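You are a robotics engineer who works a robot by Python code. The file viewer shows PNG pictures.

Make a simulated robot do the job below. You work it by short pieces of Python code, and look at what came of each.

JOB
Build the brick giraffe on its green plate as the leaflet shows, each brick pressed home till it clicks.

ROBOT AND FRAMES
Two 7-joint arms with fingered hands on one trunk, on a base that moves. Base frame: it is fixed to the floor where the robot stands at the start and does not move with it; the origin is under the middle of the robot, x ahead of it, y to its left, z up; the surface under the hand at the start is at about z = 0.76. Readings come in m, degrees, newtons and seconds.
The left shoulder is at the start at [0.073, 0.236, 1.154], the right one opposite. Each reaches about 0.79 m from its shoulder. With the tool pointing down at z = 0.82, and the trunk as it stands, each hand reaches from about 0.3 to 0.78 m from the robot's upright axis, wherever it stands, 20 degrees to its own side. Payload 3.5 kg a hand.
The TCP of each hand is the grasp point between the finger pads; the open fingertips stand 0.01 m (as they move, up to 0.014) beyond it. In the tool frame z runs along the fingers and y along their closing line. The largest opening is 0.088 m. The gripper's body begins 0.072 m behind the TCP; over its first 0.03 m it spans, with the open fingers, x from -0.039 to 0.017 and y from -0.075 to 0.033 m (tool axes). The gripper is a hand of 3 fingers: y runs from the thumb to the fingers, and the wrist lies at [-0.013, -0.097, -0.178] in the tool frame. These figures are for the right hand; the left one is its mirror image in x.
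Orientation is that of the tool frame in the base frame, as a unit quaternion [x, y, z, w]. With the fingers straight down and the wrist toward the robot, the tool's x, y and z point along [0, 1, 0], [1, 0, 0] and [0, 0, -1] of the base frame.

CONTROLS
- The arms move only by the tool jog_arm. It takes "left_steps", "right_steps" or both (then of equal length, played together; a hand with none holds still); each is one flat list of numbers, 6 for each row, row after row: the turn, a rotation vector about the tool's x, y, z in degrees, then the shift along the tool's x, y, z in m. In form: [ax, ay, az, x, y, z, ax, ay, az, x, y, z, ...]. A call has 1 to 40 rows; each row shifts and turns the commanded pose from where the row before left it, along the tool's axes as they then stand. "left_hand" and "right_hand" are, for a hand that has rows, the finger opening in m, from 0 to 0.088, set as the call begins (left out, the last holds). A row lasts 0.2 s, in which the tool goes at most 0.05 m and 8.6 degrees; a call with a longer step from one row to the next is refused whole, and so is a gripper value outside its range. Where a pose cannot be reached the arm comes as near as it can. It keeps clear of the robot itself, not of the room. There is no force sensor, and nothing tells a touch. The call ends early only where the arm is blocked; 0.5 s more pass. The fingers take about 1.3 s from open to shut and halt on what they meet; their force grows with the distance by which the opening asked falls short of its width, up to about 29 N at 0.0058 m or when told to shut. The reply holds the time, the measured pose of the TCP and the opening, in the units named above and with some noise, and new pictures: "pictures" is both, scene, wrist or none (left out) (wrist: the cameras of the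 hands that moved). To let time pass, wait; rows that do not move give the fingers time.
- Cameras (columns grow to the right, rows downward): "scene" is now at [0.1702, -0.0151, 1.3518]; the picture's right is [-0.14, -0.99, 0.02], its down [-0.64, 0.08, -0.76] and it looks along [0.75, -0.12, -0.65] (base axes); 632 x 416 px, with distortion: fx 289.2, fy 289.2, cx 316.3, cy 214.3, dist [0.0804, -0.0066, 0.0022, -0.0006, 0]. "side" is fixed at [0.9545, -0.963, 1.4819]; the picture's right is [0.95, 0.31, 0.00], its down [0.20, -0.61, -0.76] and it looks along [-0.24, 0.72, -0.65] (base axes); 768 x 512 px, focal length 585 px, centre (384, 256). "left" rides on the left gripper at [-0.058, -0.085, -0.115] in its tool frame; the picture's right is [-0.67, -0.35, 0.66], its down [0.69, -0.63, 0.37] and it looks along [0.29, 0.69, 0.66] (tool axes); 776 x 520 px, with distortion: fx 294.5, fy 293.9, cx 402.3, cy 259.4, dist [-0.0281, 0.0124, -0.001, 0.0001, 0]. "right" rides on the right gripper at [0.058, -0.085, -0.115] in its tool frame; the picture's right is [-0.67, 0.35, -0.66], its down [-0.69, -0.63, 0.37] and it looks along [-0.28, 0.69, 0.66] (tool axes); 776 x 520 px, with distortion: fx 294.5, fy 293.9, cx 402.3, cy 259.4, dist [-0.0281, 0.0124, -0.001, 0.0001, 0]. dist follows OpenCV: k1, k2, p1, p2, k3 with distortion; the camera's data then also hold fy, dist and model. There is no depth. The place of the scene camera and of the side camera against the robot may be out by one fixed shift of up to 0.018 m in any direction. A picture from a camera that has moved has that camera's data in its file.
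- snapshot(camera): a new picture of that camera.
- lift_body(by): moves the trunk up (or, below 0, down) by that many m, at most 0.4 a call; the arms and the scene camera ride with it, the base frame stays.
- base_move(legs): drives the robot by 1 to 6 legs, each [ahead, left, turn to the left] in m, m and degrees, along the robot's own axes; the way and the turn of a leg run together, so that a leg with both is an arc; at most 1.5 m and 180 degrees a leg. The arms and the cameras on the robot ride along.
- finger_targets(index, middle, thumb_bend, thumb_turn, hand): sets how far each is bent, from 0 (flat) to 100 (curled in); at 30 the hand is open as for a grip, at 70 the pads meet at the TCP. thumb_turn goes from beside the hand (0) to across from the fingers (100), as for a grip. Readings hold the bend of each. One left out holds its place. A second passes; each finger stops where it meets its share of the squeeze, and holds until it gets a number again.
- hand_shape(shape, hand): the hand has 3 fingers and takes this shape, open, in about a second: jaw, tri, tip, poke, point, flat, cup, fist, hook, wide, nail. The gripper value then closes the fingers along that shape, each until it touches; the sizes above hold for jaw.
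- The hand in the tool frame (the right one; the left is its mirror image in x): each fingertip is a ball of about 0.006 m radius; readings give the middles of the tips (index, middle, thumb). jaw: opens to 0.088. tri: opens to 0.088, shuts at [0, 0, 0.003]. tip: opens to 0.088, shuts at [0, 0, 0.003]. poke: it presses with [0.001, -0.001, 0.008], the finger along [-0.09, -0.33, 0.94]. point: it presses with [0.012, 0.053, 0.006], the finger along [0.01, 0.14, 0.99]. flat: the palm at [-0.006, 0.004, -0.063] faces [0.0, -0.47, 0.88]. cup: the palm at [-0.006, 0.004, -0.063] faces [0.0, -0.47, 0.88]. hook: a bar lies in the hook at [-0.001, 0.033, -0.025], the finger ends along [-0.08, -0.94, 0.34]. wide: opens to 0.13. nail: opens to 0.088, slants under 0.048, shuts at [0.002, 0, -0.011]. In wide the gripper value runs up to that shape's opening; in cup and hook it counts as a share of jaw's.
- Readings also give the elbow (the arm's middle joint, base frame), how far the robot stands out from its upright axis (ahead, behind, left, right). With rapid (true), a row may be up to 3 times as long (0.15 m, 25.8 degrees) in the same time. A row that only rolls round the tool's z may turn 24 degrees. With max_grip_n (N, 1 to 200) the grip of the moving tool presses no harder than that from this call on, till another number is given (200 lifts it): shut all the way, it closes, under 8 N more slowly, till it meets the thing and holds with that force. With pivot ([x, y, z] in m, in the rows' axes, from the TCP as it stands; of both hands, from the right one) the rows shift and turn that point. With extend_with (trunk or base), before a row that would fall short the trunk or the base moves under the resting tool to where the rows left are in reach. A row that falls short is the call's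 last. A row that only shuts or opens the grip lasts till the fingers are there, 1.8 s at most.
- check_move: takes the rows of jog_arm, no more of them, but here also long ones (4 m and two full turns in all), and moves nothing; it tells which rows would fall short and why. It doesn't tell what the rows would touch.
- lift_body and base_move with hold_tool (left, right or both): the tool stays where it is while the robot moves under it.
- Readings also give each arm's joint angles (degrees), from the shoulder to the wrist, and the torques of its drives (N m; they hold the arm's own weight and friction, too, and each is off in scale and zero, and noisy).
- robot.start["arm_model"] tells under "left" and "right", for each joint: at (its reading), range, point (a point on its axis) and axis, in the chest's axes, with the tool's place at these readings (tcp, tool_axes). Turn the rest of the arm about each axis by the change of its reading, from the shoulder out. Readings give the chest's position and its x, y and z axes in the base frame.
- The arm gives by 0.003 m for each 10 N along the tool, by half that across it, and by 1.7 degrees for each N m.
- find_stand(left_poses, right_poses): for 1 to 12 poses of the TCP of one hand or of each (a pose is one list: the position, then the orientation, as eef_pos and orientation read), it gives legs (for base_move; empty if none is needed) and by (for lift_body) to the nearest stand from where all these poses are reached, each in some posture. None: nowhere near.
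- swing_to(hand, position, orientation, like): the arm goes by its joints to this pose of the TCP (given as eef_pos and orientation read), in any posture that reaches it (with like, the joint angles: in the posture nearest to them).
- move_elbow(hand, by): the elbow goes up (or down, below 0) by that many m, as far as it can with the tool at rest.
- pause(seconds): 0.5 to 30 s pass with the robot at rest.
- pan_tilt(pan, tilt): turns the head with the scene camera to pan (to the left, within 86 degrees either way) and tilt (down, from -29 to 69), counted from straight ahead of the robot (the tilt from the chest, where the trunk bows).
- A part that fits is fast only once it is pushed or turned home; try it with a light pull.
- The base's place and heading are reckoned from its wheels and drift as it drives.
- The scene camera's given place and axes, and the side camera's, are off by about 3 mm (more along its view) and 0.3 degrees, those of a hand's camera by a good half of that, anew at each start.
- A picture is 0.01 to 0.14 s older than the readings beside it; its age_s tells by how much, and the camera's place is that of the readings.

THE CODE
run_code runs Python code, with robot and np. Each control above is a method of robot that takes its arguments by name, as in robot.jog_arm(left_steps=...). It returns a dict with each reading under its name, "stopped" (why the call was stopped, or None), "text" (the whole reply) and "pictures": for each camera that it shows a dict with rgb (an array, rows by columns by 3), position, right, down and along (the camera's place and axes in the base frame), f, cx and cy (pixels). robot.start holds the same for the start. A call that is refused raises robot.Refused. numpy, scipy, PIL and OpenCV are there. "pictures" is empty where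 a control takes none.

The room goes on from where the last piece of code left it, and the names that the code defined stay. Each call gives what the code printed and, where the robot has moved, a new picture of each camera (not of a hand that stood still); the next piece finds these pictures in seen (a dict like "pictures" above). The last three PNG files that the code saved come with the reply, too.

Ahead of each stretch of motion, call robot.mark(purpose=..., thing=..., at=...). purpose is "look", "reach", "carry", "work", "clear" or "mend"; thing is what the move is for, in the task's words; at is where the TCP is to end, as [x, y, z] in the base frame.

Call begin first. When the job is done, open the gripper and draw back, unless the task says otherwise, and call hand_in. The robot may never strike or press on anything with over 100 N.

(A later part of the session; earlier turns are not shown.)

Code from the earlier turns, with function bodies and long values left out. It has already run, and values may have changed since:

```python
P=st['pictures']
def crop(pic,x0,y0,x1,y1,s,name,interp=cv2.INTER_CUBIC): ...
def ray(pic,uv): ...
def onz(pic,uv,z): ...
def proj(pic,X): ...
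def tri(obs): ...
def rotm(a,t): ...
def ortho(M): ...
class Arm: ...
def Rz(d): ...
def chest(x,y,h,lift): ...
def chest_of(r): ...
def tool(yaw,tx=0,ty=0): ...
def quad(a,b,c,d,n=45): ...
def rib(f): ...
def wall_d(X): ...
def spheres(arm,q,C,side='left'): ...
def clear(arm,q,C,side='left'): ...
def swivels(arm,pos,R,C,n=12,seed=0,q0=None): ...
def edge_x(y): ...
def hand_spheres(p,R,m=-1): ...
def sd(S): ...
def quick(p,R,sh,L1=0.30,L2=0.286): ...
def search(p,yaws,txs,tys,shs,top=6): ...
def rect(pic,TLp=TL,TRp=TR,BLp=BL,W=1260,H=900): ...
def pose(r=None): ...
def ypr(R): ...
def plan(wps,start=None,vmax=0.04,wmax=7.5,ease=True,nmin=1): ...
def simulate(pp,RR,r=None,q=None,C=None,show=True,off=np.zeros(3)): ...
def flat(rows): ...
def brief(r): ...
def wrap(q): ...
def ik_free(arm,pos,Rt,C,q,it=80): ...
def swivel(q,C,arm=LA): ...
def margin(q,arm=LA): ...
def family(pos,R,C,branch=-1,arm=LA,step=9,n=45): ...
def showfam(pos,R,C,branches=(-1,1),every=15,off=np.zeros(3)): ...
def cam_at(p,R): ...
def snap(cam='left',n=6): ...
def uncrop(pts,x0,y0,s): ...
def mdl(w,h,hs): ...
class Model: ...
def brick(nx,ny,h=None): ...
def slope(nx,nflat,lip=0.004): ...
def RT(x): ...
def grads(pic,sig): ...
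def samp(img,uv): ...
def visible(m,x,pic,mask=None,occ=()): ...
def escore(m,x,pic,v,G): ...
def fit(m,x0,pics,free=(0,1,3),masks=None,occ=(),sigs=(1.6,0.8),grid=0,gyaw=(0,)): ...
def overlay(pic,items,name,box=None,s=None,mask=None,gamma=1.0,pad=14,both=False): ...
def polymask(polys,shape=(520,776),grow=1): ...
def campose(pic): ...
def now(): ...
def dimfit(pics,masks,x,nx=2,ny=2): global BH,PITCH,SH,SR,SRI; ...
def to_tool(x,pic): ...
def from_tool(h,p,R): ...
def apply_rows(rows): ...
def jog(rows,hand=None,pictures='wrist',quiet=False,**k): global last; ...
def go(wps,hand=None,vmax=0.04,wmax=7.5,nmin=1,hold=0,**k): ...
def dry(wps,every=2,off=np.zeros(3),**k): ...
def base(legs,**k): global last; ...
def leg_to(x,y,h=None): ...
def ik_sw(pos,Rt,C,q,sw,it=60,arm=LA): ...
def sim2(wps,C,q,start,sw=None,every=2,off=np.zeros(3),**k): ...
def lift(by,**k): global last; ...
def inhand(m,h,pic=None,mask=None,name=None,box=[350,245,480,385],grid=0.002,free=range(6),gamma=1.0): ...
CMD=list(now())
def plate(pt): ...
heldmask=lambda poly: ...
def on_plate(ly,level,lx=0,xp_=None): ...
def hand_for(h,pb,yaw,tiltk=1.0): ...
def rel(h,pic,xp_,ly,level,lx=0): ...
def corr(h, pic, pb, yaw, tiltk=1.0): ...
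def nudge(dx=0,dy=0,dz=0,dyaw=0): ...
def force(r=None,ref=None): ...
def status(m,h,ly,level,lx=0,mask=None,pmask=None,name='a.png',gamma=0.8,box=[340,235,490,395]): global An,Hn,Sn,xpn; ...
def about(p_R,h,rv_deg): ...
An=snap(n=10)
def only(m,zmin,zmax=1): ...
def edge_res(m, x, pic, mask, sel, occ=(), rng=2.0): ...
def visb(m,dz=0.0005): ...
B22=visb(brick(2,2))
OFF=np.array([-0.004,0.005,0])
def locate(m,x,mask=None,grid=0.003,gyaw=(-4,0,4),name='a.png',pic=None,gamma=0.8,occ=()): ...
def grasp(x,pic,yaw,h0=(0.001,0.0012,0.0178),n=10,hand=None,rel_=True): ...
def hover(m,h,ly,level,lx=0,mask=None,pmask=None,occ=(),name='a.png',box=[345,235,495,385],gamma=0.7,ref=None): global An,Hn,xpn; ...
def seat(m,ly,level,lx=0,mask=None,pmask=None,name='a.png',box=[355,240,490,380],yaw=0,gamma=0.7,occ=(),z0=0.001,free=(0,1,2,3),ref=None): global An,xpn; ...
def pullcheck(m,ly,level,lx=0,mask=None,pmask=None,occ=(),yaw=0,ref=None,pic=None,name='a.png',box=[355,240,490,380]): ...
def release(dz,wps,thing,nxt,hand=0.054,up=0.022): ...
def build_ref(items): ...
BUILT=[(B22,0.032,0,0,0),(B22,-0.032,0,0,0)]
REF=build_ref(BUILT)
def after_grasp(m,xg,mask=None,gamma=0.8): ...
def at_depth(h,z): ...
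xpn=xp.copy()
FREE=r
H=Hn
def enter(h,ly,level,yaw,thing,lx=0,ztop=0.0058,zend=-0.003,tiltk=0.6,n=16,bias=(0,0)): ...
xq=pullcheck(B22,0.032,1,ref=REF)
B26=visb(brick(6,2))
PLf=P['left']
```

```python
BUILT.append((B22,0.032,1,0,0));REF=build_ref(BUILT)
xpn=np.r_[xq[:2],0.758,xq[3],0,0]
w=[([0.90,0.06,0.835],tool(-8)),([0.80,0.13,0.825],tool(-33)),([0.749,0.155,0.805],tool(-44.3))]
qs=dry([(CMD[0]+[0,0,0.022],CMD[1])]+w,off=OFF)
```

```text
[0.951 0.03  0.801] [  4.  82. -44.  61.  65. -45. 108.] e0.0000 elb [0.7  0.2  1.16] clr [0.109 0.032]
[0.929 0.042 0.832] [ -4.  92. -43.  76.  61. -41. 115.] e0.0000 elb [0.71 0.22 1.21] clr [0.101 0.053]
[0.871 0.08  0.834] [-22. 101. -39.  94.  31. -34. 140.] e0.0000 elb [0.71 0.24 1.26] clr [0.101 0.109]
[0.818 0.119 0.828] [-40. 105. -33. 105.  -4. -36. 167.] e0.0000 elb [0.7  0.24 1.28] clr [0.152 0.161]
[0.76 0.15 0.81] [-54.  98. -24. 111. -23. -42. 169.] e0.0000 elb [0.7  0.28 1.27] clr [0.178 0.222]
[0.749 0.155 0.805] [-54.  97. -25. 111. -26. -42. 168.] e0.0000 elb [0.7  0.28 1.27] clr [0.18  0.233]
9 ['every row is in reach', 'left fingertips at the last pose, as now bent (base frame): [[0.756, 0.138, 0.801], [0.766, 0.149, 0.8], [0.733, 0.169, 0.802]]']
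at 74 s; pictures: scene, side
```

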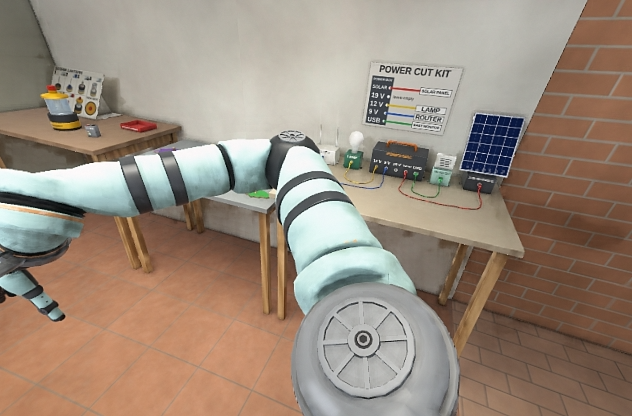

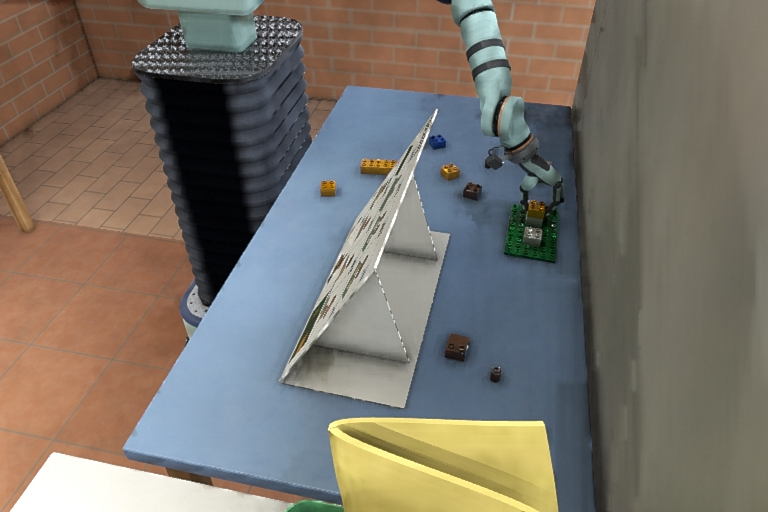

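```python
r=release(2.2,w,"yellow 2x2 brick","yellow 2x2 brick")
xa,xb_,Ap=locate(B22,[0.749,0.155,0.758,45.7],grid=0.005)
```

```text
cam-pose [0.9507 0.0277 0.8003] [ 2.78  0.58 -1.11] | err mm [-0.2 -1.9  1.9] deg [-0.21 -0.06 -0.08] sw 54
t 78.4 stop None p [0.7491 0.152  0.8044] ypr [-44.46  -0.12  -0.3 ] w 0.0543 
 q [-50.7, 97.5, -28.8, 110.9, -27.1, -43.3, 170.5] elb [0.7015, 0.2797, 1.2653] 
 tq [-0.89, 6.73, 0.29, -0.92, -0.06, -0.18, 0.11] tips [[-0.006, 0.0324, 0.005], [0.0085, 0.0331, 0.0042], [0.0012, -0.0339, 0.003]] 
 base [0.1661, 0.2016, -84.0] chest [0.1641, 0.2139, 1.2284]
 cam-pose [0.7492 0.1534 0.8057] [-44.65  -0.23  -0.21] | err mm [ 0.2 -1.6  0.7] deg [-0.31 -0.01 -0.35] sw 12
z fixed [ 0.7482  0.1521  0.758  47.3407] 0.805
z free  [ 0.7485  0.152   0.7577 47.3282] 0.827
at 78 s; pictures: scene, left, side, a.png
```

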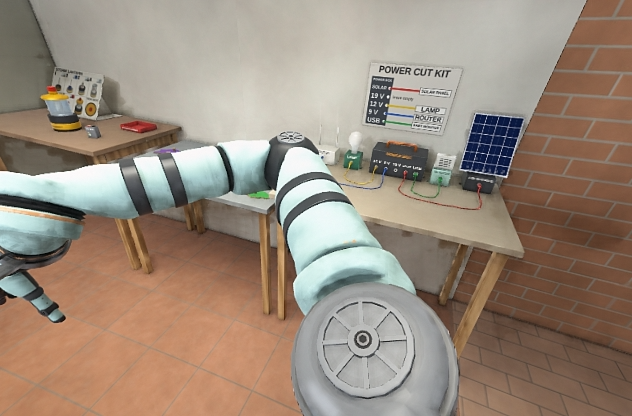

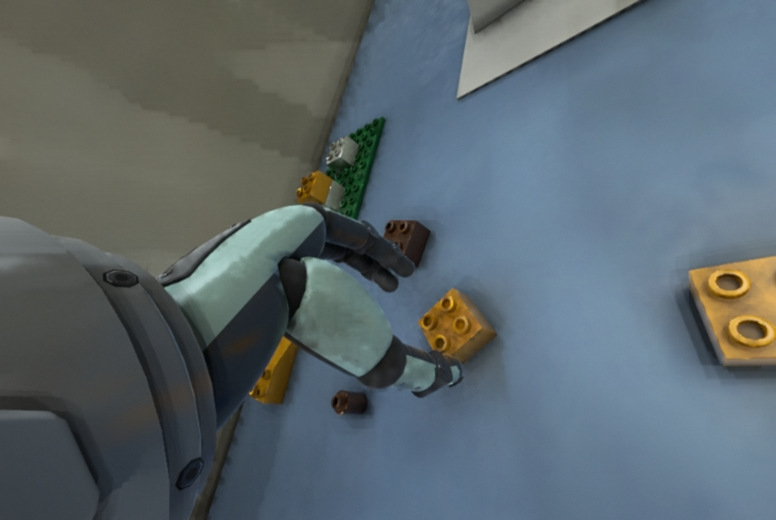

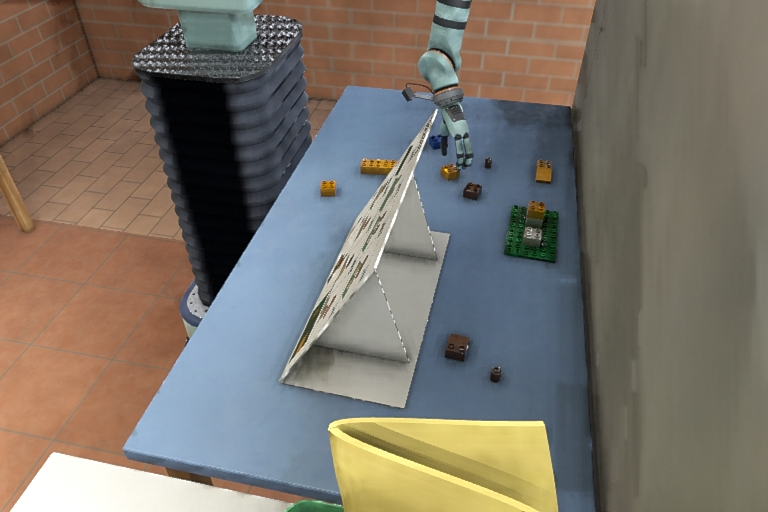

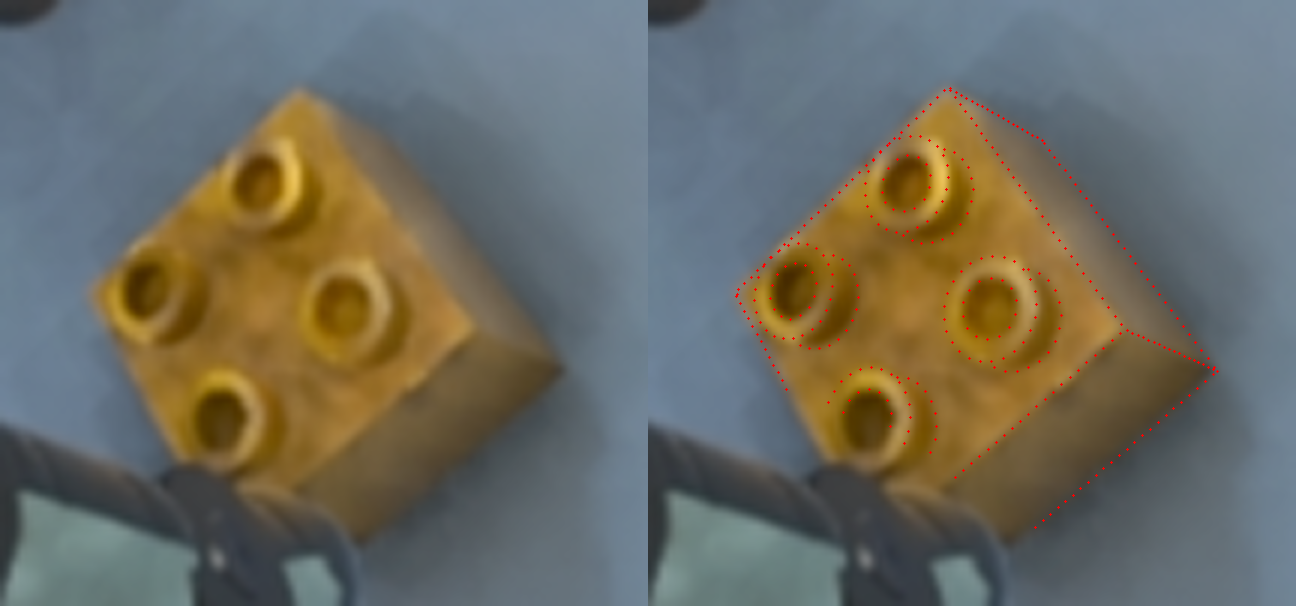

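```python
xg=xa.copy();xg[2]=0.7585
robot.mark(purpose="reach",thing="yellow 2x2 brick",at=list(xg[:3]+[0,0,0.016]))
r=grasp(xg,Ap,xg[3]-90,h0=(0.001,0.0005,0.016))
ha,hb,Ag=after_grasp(B22,xg)
xp=xpn.copy()
pt_,Rt_=hand_for(ha,on_plate(-0.032,1)+[0,0,0.009],xp[3]+90,0);print(pt_,ypr(Rt_))
w=[([0.75,0.15,0.80],tool(-43)),([0.83,0.085,0.835],tool(-25)),([0.92,-0.015,0.835],tool(-2)),(pt_+[-0.003,0.001,0.013],Rt_),(pt_,Rt_)]
qs=dry(w,off=OFF,every=2)
```

```text
cam-pose [0.7475 0.1512 0.774 ] [-42.63  -0.08  -0.09] | err mm [ 0.4 -1.3 -0.1] deg [-0.12  0.    0.03] sw 19
t 81.0 stop None p [0.7468 0.152  0.7735] ypr [-42.71   0.     0.  ] w 0.0251 
 q [-43.0, 89.5, -32.3, 106.9, -22.6, -41.4, 160.6] elb [0.6961, 0.2986, 1.2295] 
 tq [-0.36, 7.3, 0.66, -1.04, -0.06, -0.14, 0.15] tips [[-0.0051, 0.0165, 0.0041], [0.0099, 0.0173, 0.0038], [0.0001, -0.0238, 0.0026]] 
 base [0.1661, 0.2016, -84.0] chest [0.164, 0.2141, 1.2284]
 cam-pose [0.7475 0.1514 0.7741] [-42.64  -0.07  -0.08] | err mm [ 0.4 -1.  -0. ] deg [-0.11  0.    0.02] sw 19
z fixed [ 0.747   0.1541  0.7585 48.3845] 0.818
z free  [ 0.7484  0.1538  0.757  48.0831] 0.849
zfix [ 1.63 -2.16 15.61] zfree [ 2.32 -0.94 17.14] finger y -1.00
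[ 0.956  -0.0365  0.8078] [2.3763 0.     0.    ]
[0.747 0.152 0.774] [-43.  90. -33. 107. -22. -41. 160.] e0.0000 elb [0.69 0.3  1.23] clr [0.17  0.234]
[0.767 0.137 0.817] [-49. 101. -27. 111. -14. -43. 168.] e0.0000 elb [0.7  0.26 1.28] clr [0.171 0.214]
[0.823 0.091 0.835] [-38. 103. -28. 104.  10. -35. 154.] e0.0000 elb [0.7  0.24 1.28] clr [0.121 0.158]
[0.873 0.036 0.835] [-14.  96. -36.  91.  46. -41. 125.] e0.0000 elb [0.71 0.23 1.24] clr [0.062 0.112]
[ 0.924 -0.018  0.835] [  7.  84. -39.  70.  64. -55. 110.] e0.0000 elb [0.71 0.2  1.18] clr [0.051 0.064]
[ 0.956 -0.037  0.808] [ 17.  73. -40.  48.  65. -54.  99.] e0.0000 elb [0.69 0.16 1.13] clr [0.062 0.035]
10 ['every row is in reach', 'left fingertips at the last pose, as now bent (base frame): [[0.973, -0.042, 0.804], [0.972, -0.028, 0.804], [0.931, -0.039, 0.805]]']
at 81 s; pictures: scene, left, side, a.png
```

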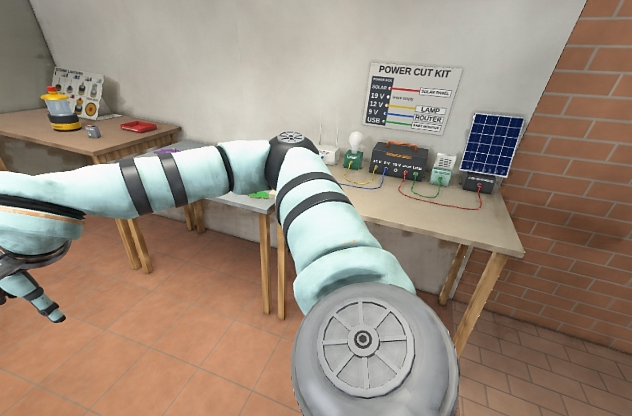

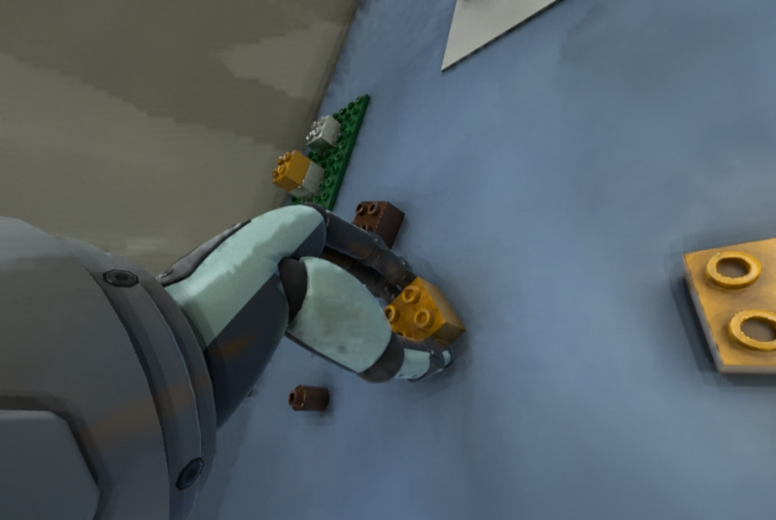

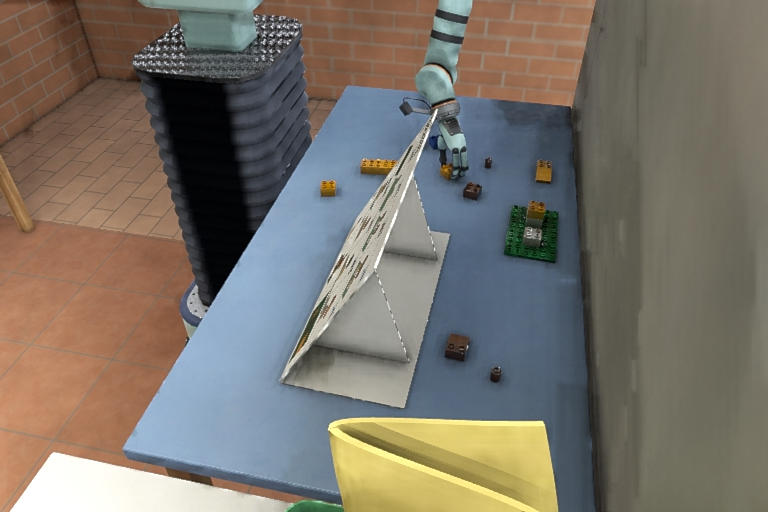

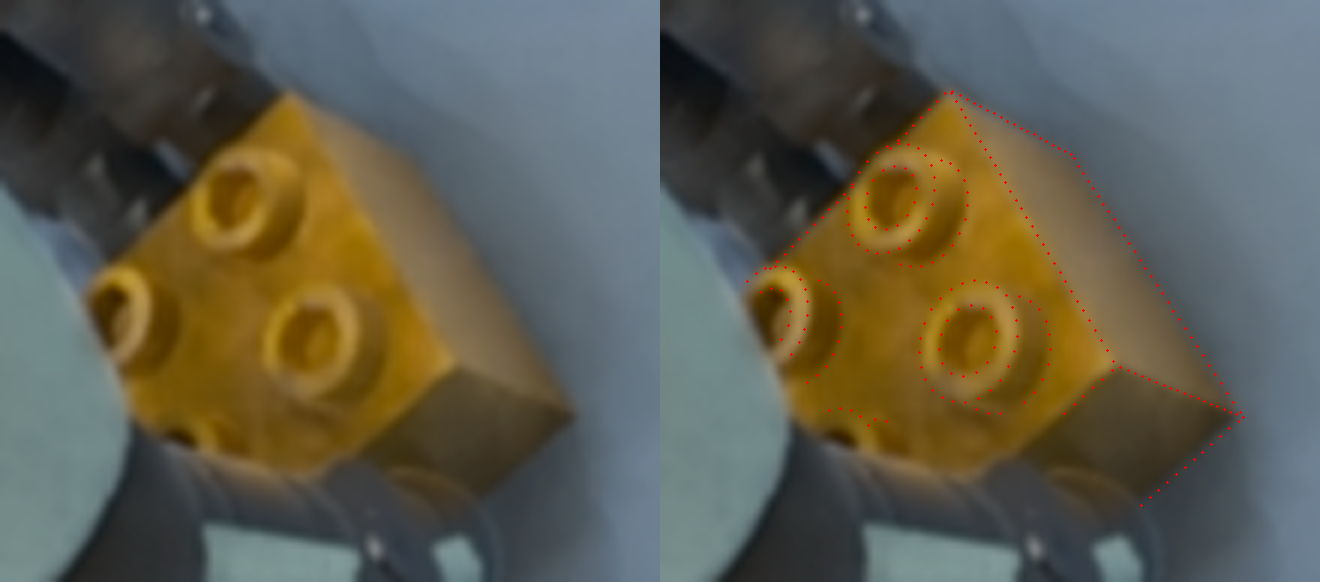

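```python
H=at_depth(ha,0.0162)
pt_,Rt_=hand_for(H,on_plate(-0.032,1)+[0,0,0.009],xp[3]+90,0);w[-2]=(pt_+[-0.003,0.001,0.013],Rt_);w[-1]=(pt_,Rt_)
robot.mark(purpose="carry",thing="yellow 2x2 brick",at=list(pt_))
r=go(w);FREE=r
h6=hover(B22,H,-0.032,1,ref=REF)
```

```text
t 83.5 stop None p [ 0.9552 -0.0377  0.8085] ypr [ 1.94  0.41 -0.07] w 0.0225 
 q [15.3, 73.0, -37.6, 50.6, 64.3, -54.6, 98.9] elb [0.6939, 0.1607, 1.1299] 
 tq [6.65, 13.34, 2.6, -1.73, -0.22, 0.07, 0.19] tips [[-0.0037, 0.0159, 0.0045], [0.0093, 0.0161, 0.004], [-0.0006, -0.0224, 0.0033]] 
 base [0.166, 0.2015, -84.0] chest [0.1643, 0.2134, 1.2285]
 cam-pose [ 0.955  -0.0372  0.8086] [ 1.98  0.23 -0.05] | err mm [-0.6 -0.4  0.2] deg [-0.06  0.23 -0.4 ] sw 73
plate [ 0.9525 -0.0014  0.7574  3.0307] 0.845
inhand [ 2.59  0.33 16.88] rot [-2.63  0.34 -0.94] score 0.720
offset mm (plate axes) [ 0.86 -1.34  9.11] yaw/tilt [91.57 -0.31 -0.7 ]
depth from grasp: inhand [ 2.28 -0.11 16.2 ] offset mm (plate axes) [ 0.41 -1.65  9.79] yaw/tilt [91.57 -0.31 -0.7 ]
finger mid + 2.45: -0.75
at 83 s; pictures: scene, left, side, a.png
```

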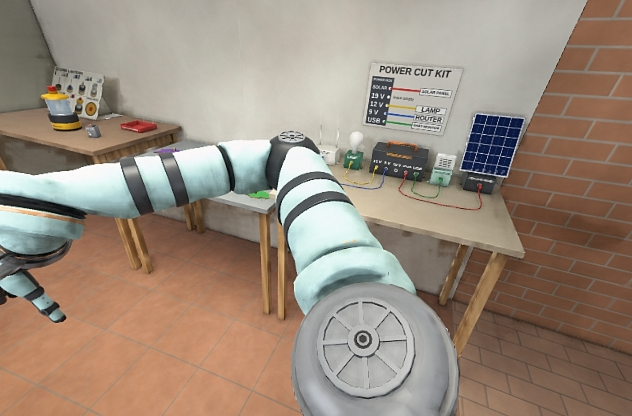

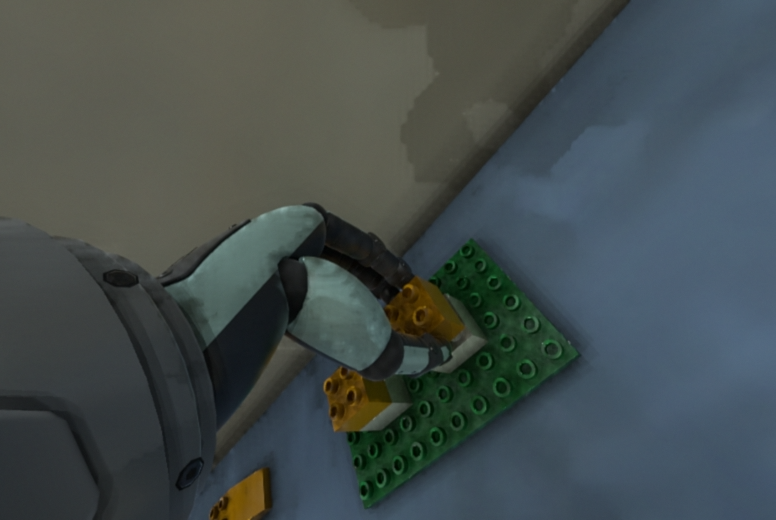

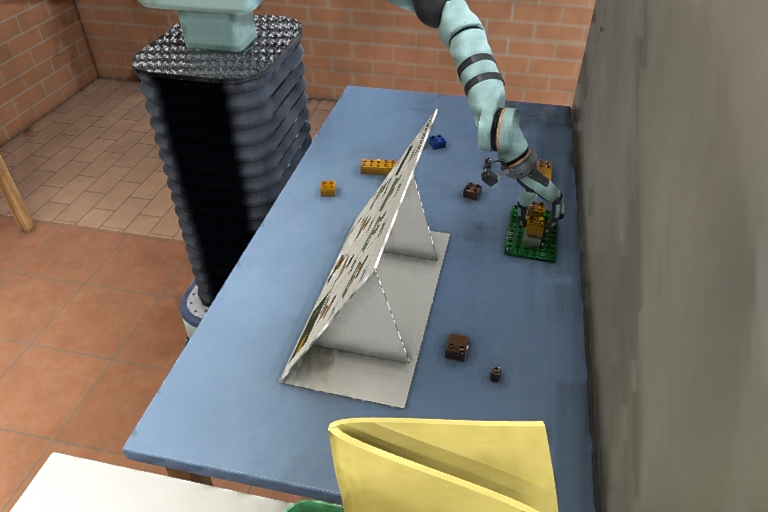

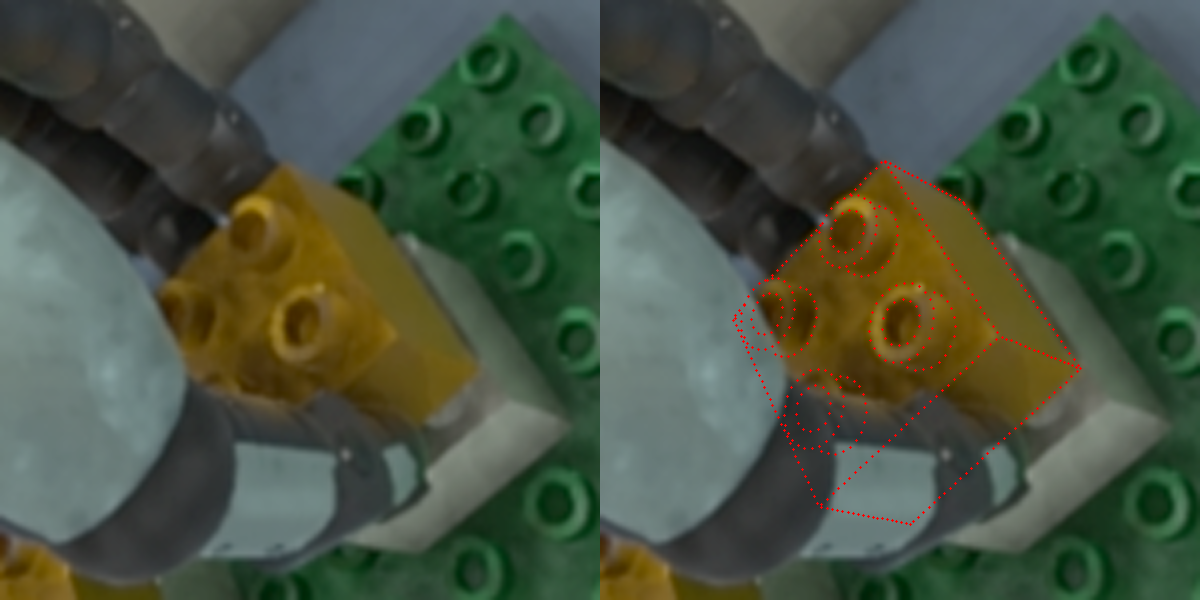

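```python
H=at_depth(h6,0.0156);rel(H,An,xpn,-0.032,1)
r=enter(H,-0.032,1,90,"yellow 2x2 brick",zend=-0.002)
def engaged(m,h,ly,level,lx=0,**k):
    h6=hover(m,h,ly,level,lx,**k)
    for z in (4.5,3.5,2.5):
        xb=from_tool(h6,*campose(An));c=An['position'];d=xb[:3]-c;zt=on_plate(ly,level,lx,xpn)[2]+z*1e-3
        X=c+d*(zt-c[2])/d[2];print('  if z=%.1f: xy'%z,np.round((RT(xpn)[0].T@(X-on_plate(ly,level,lx,xpn)))[:2]*1e3,2),'in hand',np.round(to_tool(np.r_[X,xb[3:]],An)[0]*1e3,2))
    return h6
h6=engaged(B22,H,-0.032,1,ref=REF)
```

```text
offset mm (plate axes) [ 0.02 -1.92 10.39] yaw/tilt [91.57 -0.31 -0.7 ]
corr mm [-0.0911  1.9506 -4.5905] [ 0.8055  0.3197 -0.1806]
t 85.1 stop None p [ 0.9544 -0.0363  0.802 ] ypr [ 0.65 -0.16 -0.49] w 0.0221 
 q [15.3, 71.8, -37.8, 48.7, 62.8, -51.6, 96.8] elb [0.6889, 0.159, 1.1288] 
 tq [4.58, 7.97, 0.43, -1.15, 0.58, -0.02, 0.03] tips [[-0.0053, 0.0159, 0.0034], [0.0093, 0.0161, 0.004], [0.0008, -0.0226, 0.0017]] 
 base [0.1661, 0.2016, -84.0] chest [0.1635, 0.2137, 1.2293]
 cam-pose [ 0.956  -0.0359  0.8014] [ 0.65 -0.22 -0.53] | err mm [ 0.5 -1.   5.4] deg [-0.35 -0.54 -0.16] sw 73
force [-0.8494  0.9436 10.5969]
plate [ 0.9527 -0.0026  0.7572  3.1187] 0.846
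inhand [ 3.23  0.62 16.02] rot [ 0.14  0.97 -0.3 ] score 0.738
offset mm (plate axes) [2.29 1.58 2.94] yaw/tilt [87.39 -0.44 -0.52]
depth from grasp: inhand [ 3.03  0.34 15.6 ] offset mm (plate axes) [2.   1.39 3.37] yaw/tilt [87.39 -0.44 -0.52]
finger mid + 2.45: -0.85
  if z=4.5: xy [1.23 0.9 ] in hand [ 2.49 -0.4  14.47]
  if z=3.5: xy [1.91 1.34] in hand [ 2.97  0.25 15.47]
  if z=2.5: xy [2.59 1.77] in hand [ 3.44  0.91 16.47]
at 85 s; pictures: scene, left, side, a.png
```

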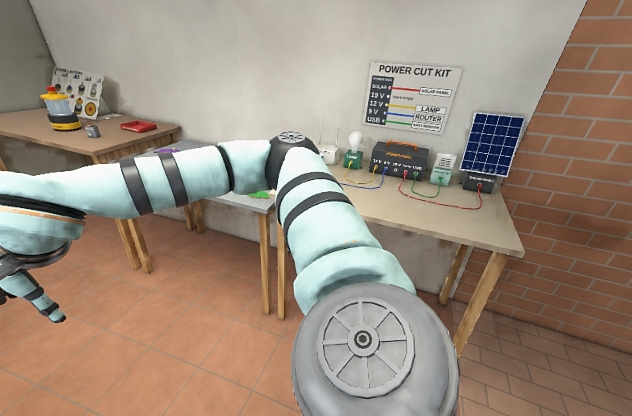

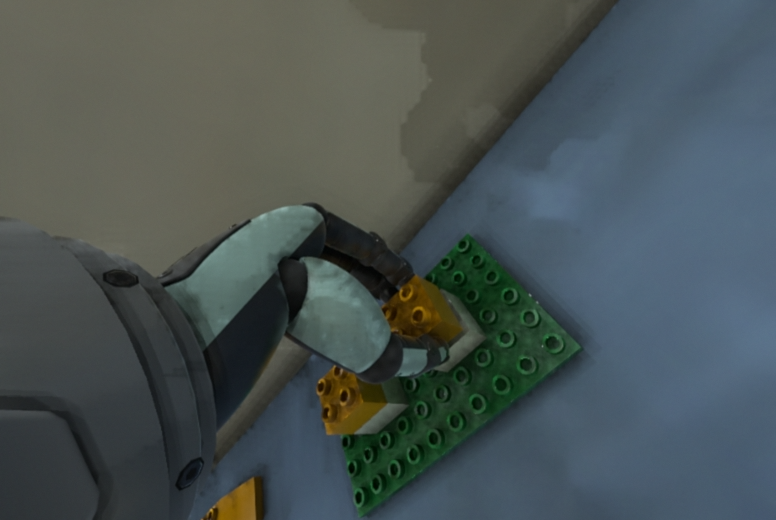

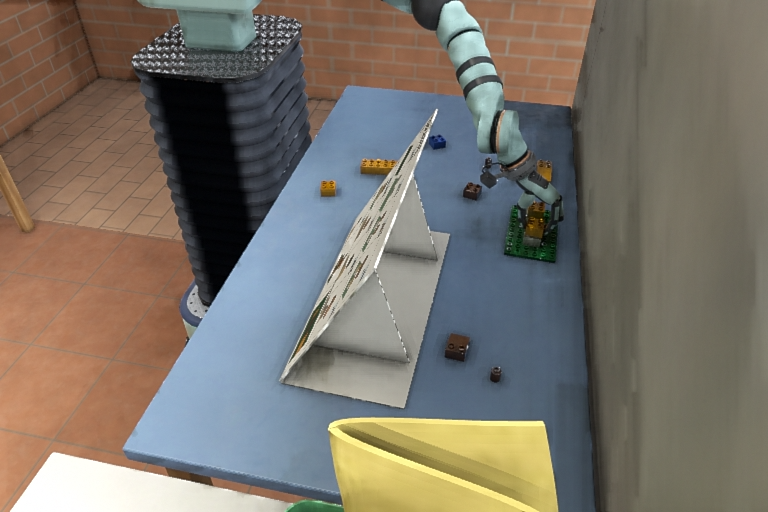

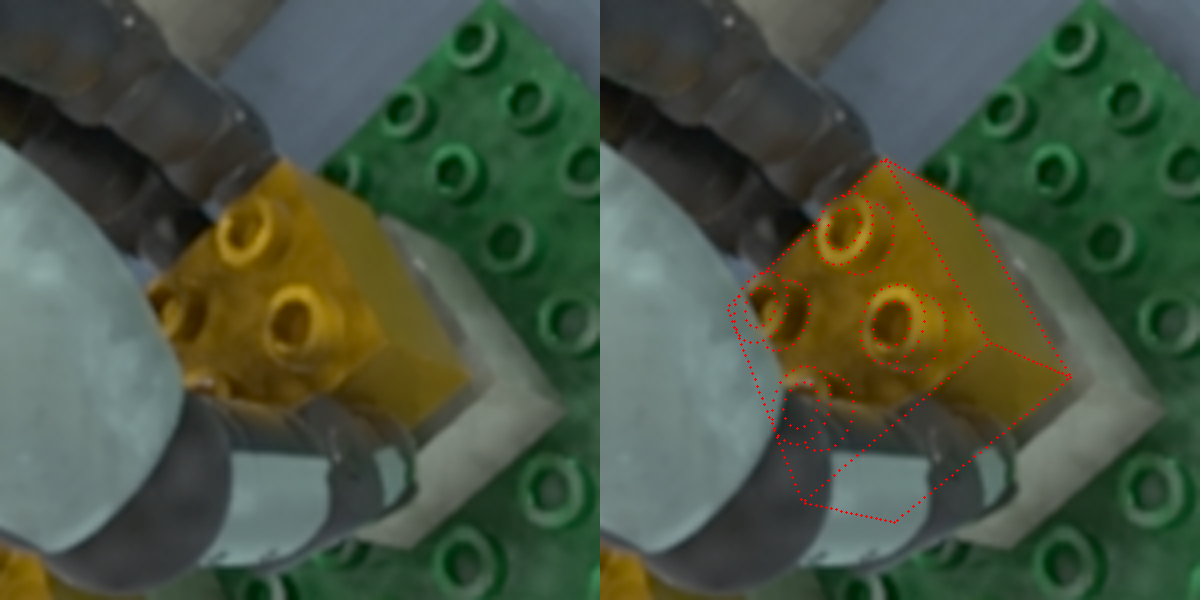

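```python
H=at_depth(h6,0.0145)
p1,R1=corr(H,An,on_plate(-0.032,1,0,xpn)+[0,0,0.0045],xpn[3]+90,0.3)
p1=p1+[0,0,0.0054+0.0015];print((p1-CMD[0])*1e3,ypr(R1))
robot.mark(purpose="mend",thing="yellow 2x2 brick",at=list(p1))
r=go([nudge(0,0,5.5),(p1,R1)],vmax=0.004);FREE=r
h6=hover(B22,at_depth(h6,0.0152),-0.032,1,ref=REF)
```

```text
[-1.0138 -1.0198  6.9182] [3.421  0.6271 0.0622]
t 86.0 stop None p [ 0.9541 -0.0375  0.8019] ypr [ 3.24  0.57 -0.06] w 0.0219 
 q [15.8, 72.0, -37.5, 49.3, 64.1, -55.3, 99.5] elb [0.6899, 0.1571, 1.1282] 
 tq [7.49, 14.03, 2.55, -1.6, -0.21, -0.01, 0.17] tips [[-0.0041, 0.0153, 0.0028], [0.0093, 0.0161, 0.004], [-0.0004, -0.0218, 0.0022]] 
 base [0.1661, 0.2016, -84.0] chest [0.1661, 0.214, 1.2286]
 cam-pose [ 0.9539 -0.037   0.8037] [3.19 0.33 0.01] | err mm [-0.6 -1.1  0.8] deg [-0.04 -0.3  -0.23] sw 74
plate [ 0.9512 -0.0027  0.759   3.1533] 0.845
inhand [ 3.21  0.85 17.28] rot [ 0.39 -0.29 -0.22] score 0.731
offset mm (plate axes) [1.63 0.84 2.24] yaw/tilt [89.65  0.29  0.11]
depth from grasp: inhand [ 2.24 -0.5  15.2 ] offset mm (plate axes) [ 0.29 -0.13  4.32] yaw/tilt [89.65  0.29  0.11]
finger mid + 2.45: -0.6
at 86 s; pictures: scene, side, a.png
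```

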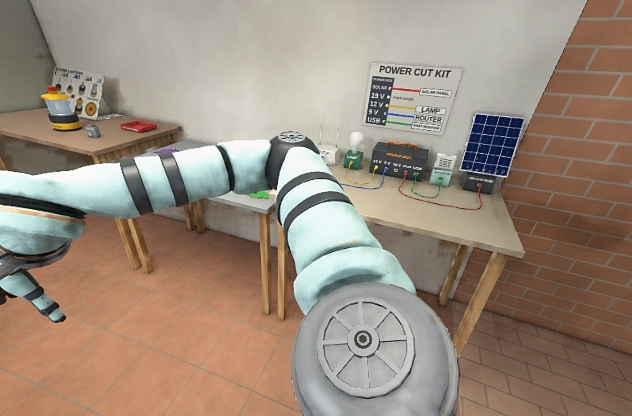

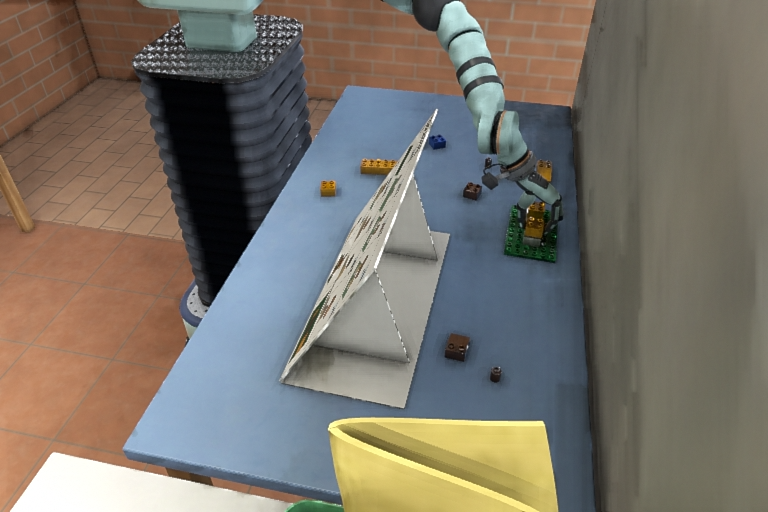

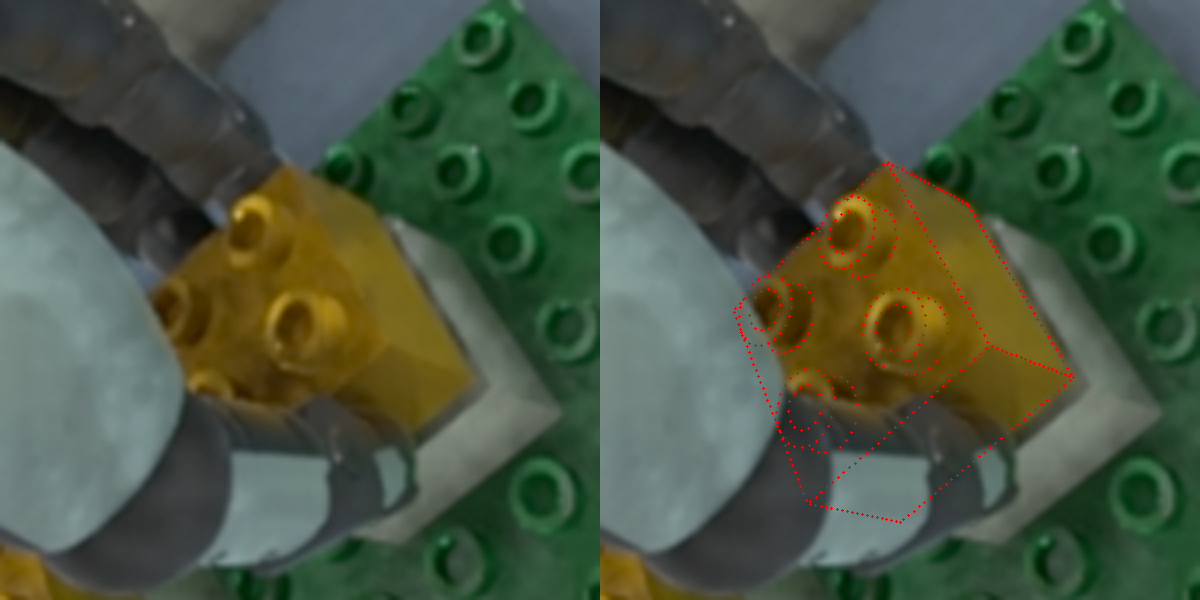

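```python
H=Hn
robot.mark(purpose="work",thing="yellow 2x2 brick",at=list(CMD[0]-[0,0,0.003]))
r=go([nudge(-0.3,0.2,-7)],vmax=0.002);print('force',force(ref=FREE))
h6=engaged(B22,H,-0.032,1,ref=REF)
```

```text
t 87.2 stop None p [ 0.9534 -0.0381  0.8007] ypr [3.24 0.4  0.09] w 0.0218 
 q [16.5, 71.0, -37.6, 47.5, 63.6, -54.6, 98.4] elb [0.6908, 0.152, 1.1208] 
 tq [5.21, 8.77, 1.1, -1.09, 0.32, 0.24, 0.18] tips [[-0.0041, 0.0153, 0.0028], [0.0094, 0.016, 0.0045], [0.0003, -0.0232, 0.0023]] 
 base [0.1661, 0.2016, -84.0] chest [0.1655, 0.2134, 1.2293]
 cam-pose [ 0.9546 -0.0377  0.8014] [3.17 0.31 0.1 ] | err mm [ 0.4 -2.   5.5] deg [ 0.05 -0.32 -0.26] sw 74
force [-2.5252  1.7621 11.6441]
plate [ 0.9514 -0.0034  0.7584  3.4278] 0.836
inhand [ 3.14  0.45 16.34] rot [-0.26  0.17 -1.26] score 0.748
offset mm (plate axes) [1.57 0.71 1.55] yaw/tilt [90.   -0.26 -0.95]
depth from grasp: inhand [ 2.6  -0.29 15.2 ] offset mm (plate axes) [0.83 0.17 2.69] yaw/tilt [90.   -0.26 -0.95]
finger mid + 2.45: -1.32
  if z=4.5: xy [-0.35 -0.68] in hand [ 1.75 -1.48 13.39]
  if z=3.5: xy [ 0.3  -0.21] in hand [ 2.22 -0.82 14.39]
  if z=2.5: xy [0.95 0.26] in hand [ 2.69 -0.17 15.39]
at 87 s; pictures: scene, side, a.png
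```

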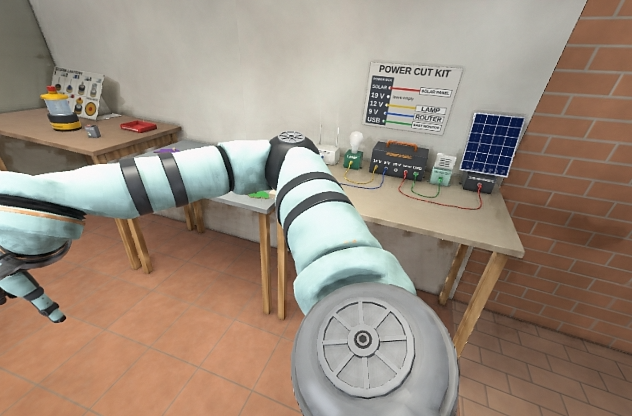

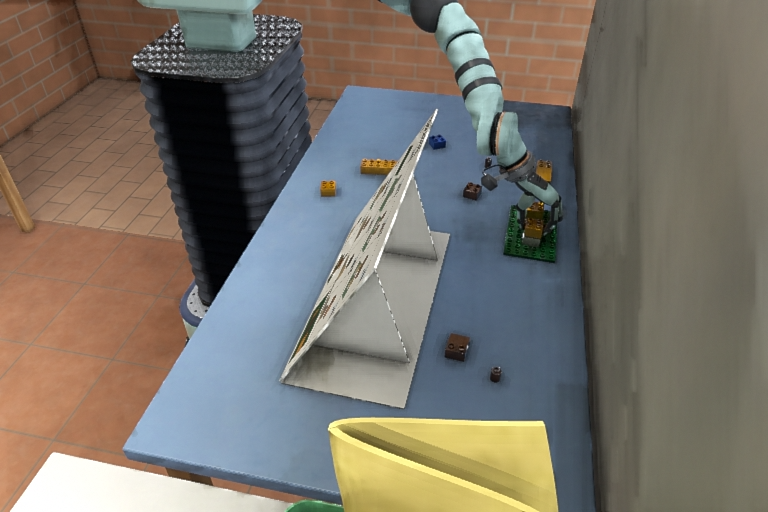

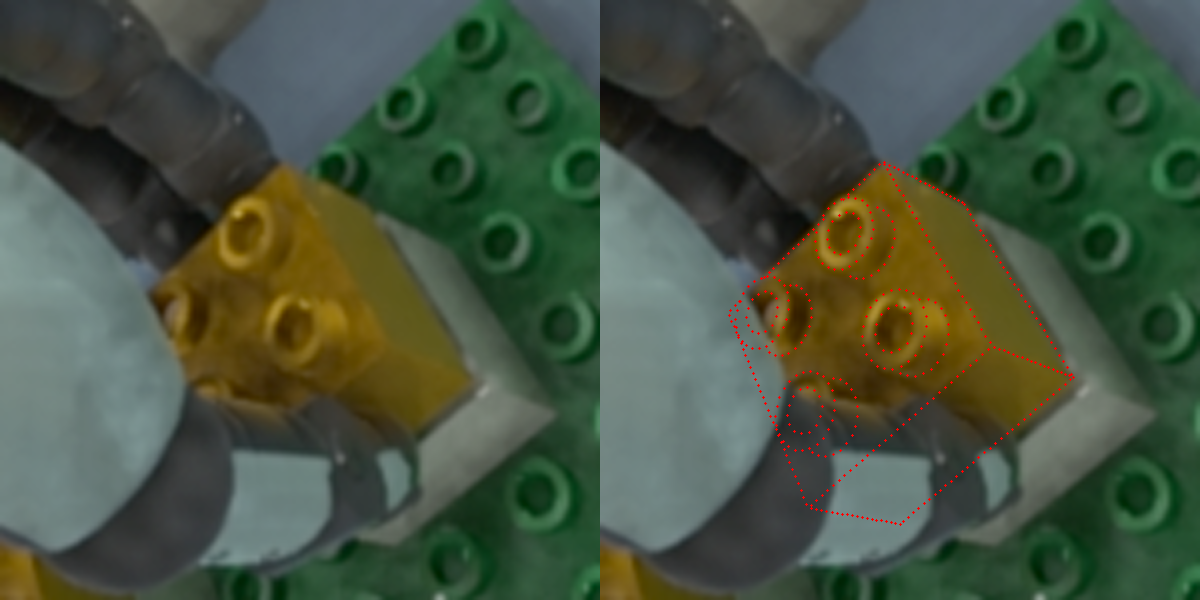

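```python
robot.mark(purpose="work",thing="yellow 2x2 brick",at=list(CMD[0]+[0,0,0.002]))
r=go([nudge(0,0,-10.5)],vmax=0.003,hand=0,max_grip_n=20)
print('force',force(ref=FREE))
x0=seat(B22,-0.032,1,ref=REF)
```

```text
t 88.6 stop None p [ 0.9523 -0.0376  0.7958] ypr [ 3.16  0.25 -0.07] w 0.0226 
 q [17.5, 69.4, -37.8, 45.0, 62.9, -53.5, 97.2] elb [0.6834, 0.1487, 1.117] 
 tq [2.93, 2.26, -0.87, -0.38, 1.26, 0.11, -0.03] tips [[-0.0039, 0.0148, 0.0029], [0.0088, 0.0162, 0.003], [0.0001, -0.0218, 0.0019]] 
 base [0.1661, 0.2016, -84.0] chest [0.1619, 0.2152, 1.2295]
 cam-pose [ 0.9542 -0.0378  0.7976] [ 3.14  0.01 -0.07] | err mm [ 0.1 -2.1 12.2] deg [-0.1  -0.62 -0.28] sw 75
force [-3.2018  3.1498 23.9925]
plate [ 0.9514 -0.0031  0.7592  3.4149  0.      0.    ] 0.834
  top z [ 0.    0.   -0.14  0.    0.    0.  ] 0.769
  z+tilt [ 0.    0.    0.09  0.   -0.62  0.17] 0.774
  free [ 1.2   0.94 -1.24  0.16 -1.13  0.62] 0.792
  in hand if seated [ 2.75 -0.83 13.26]
at 89 s; pictures: scene, left, side, a.png
```

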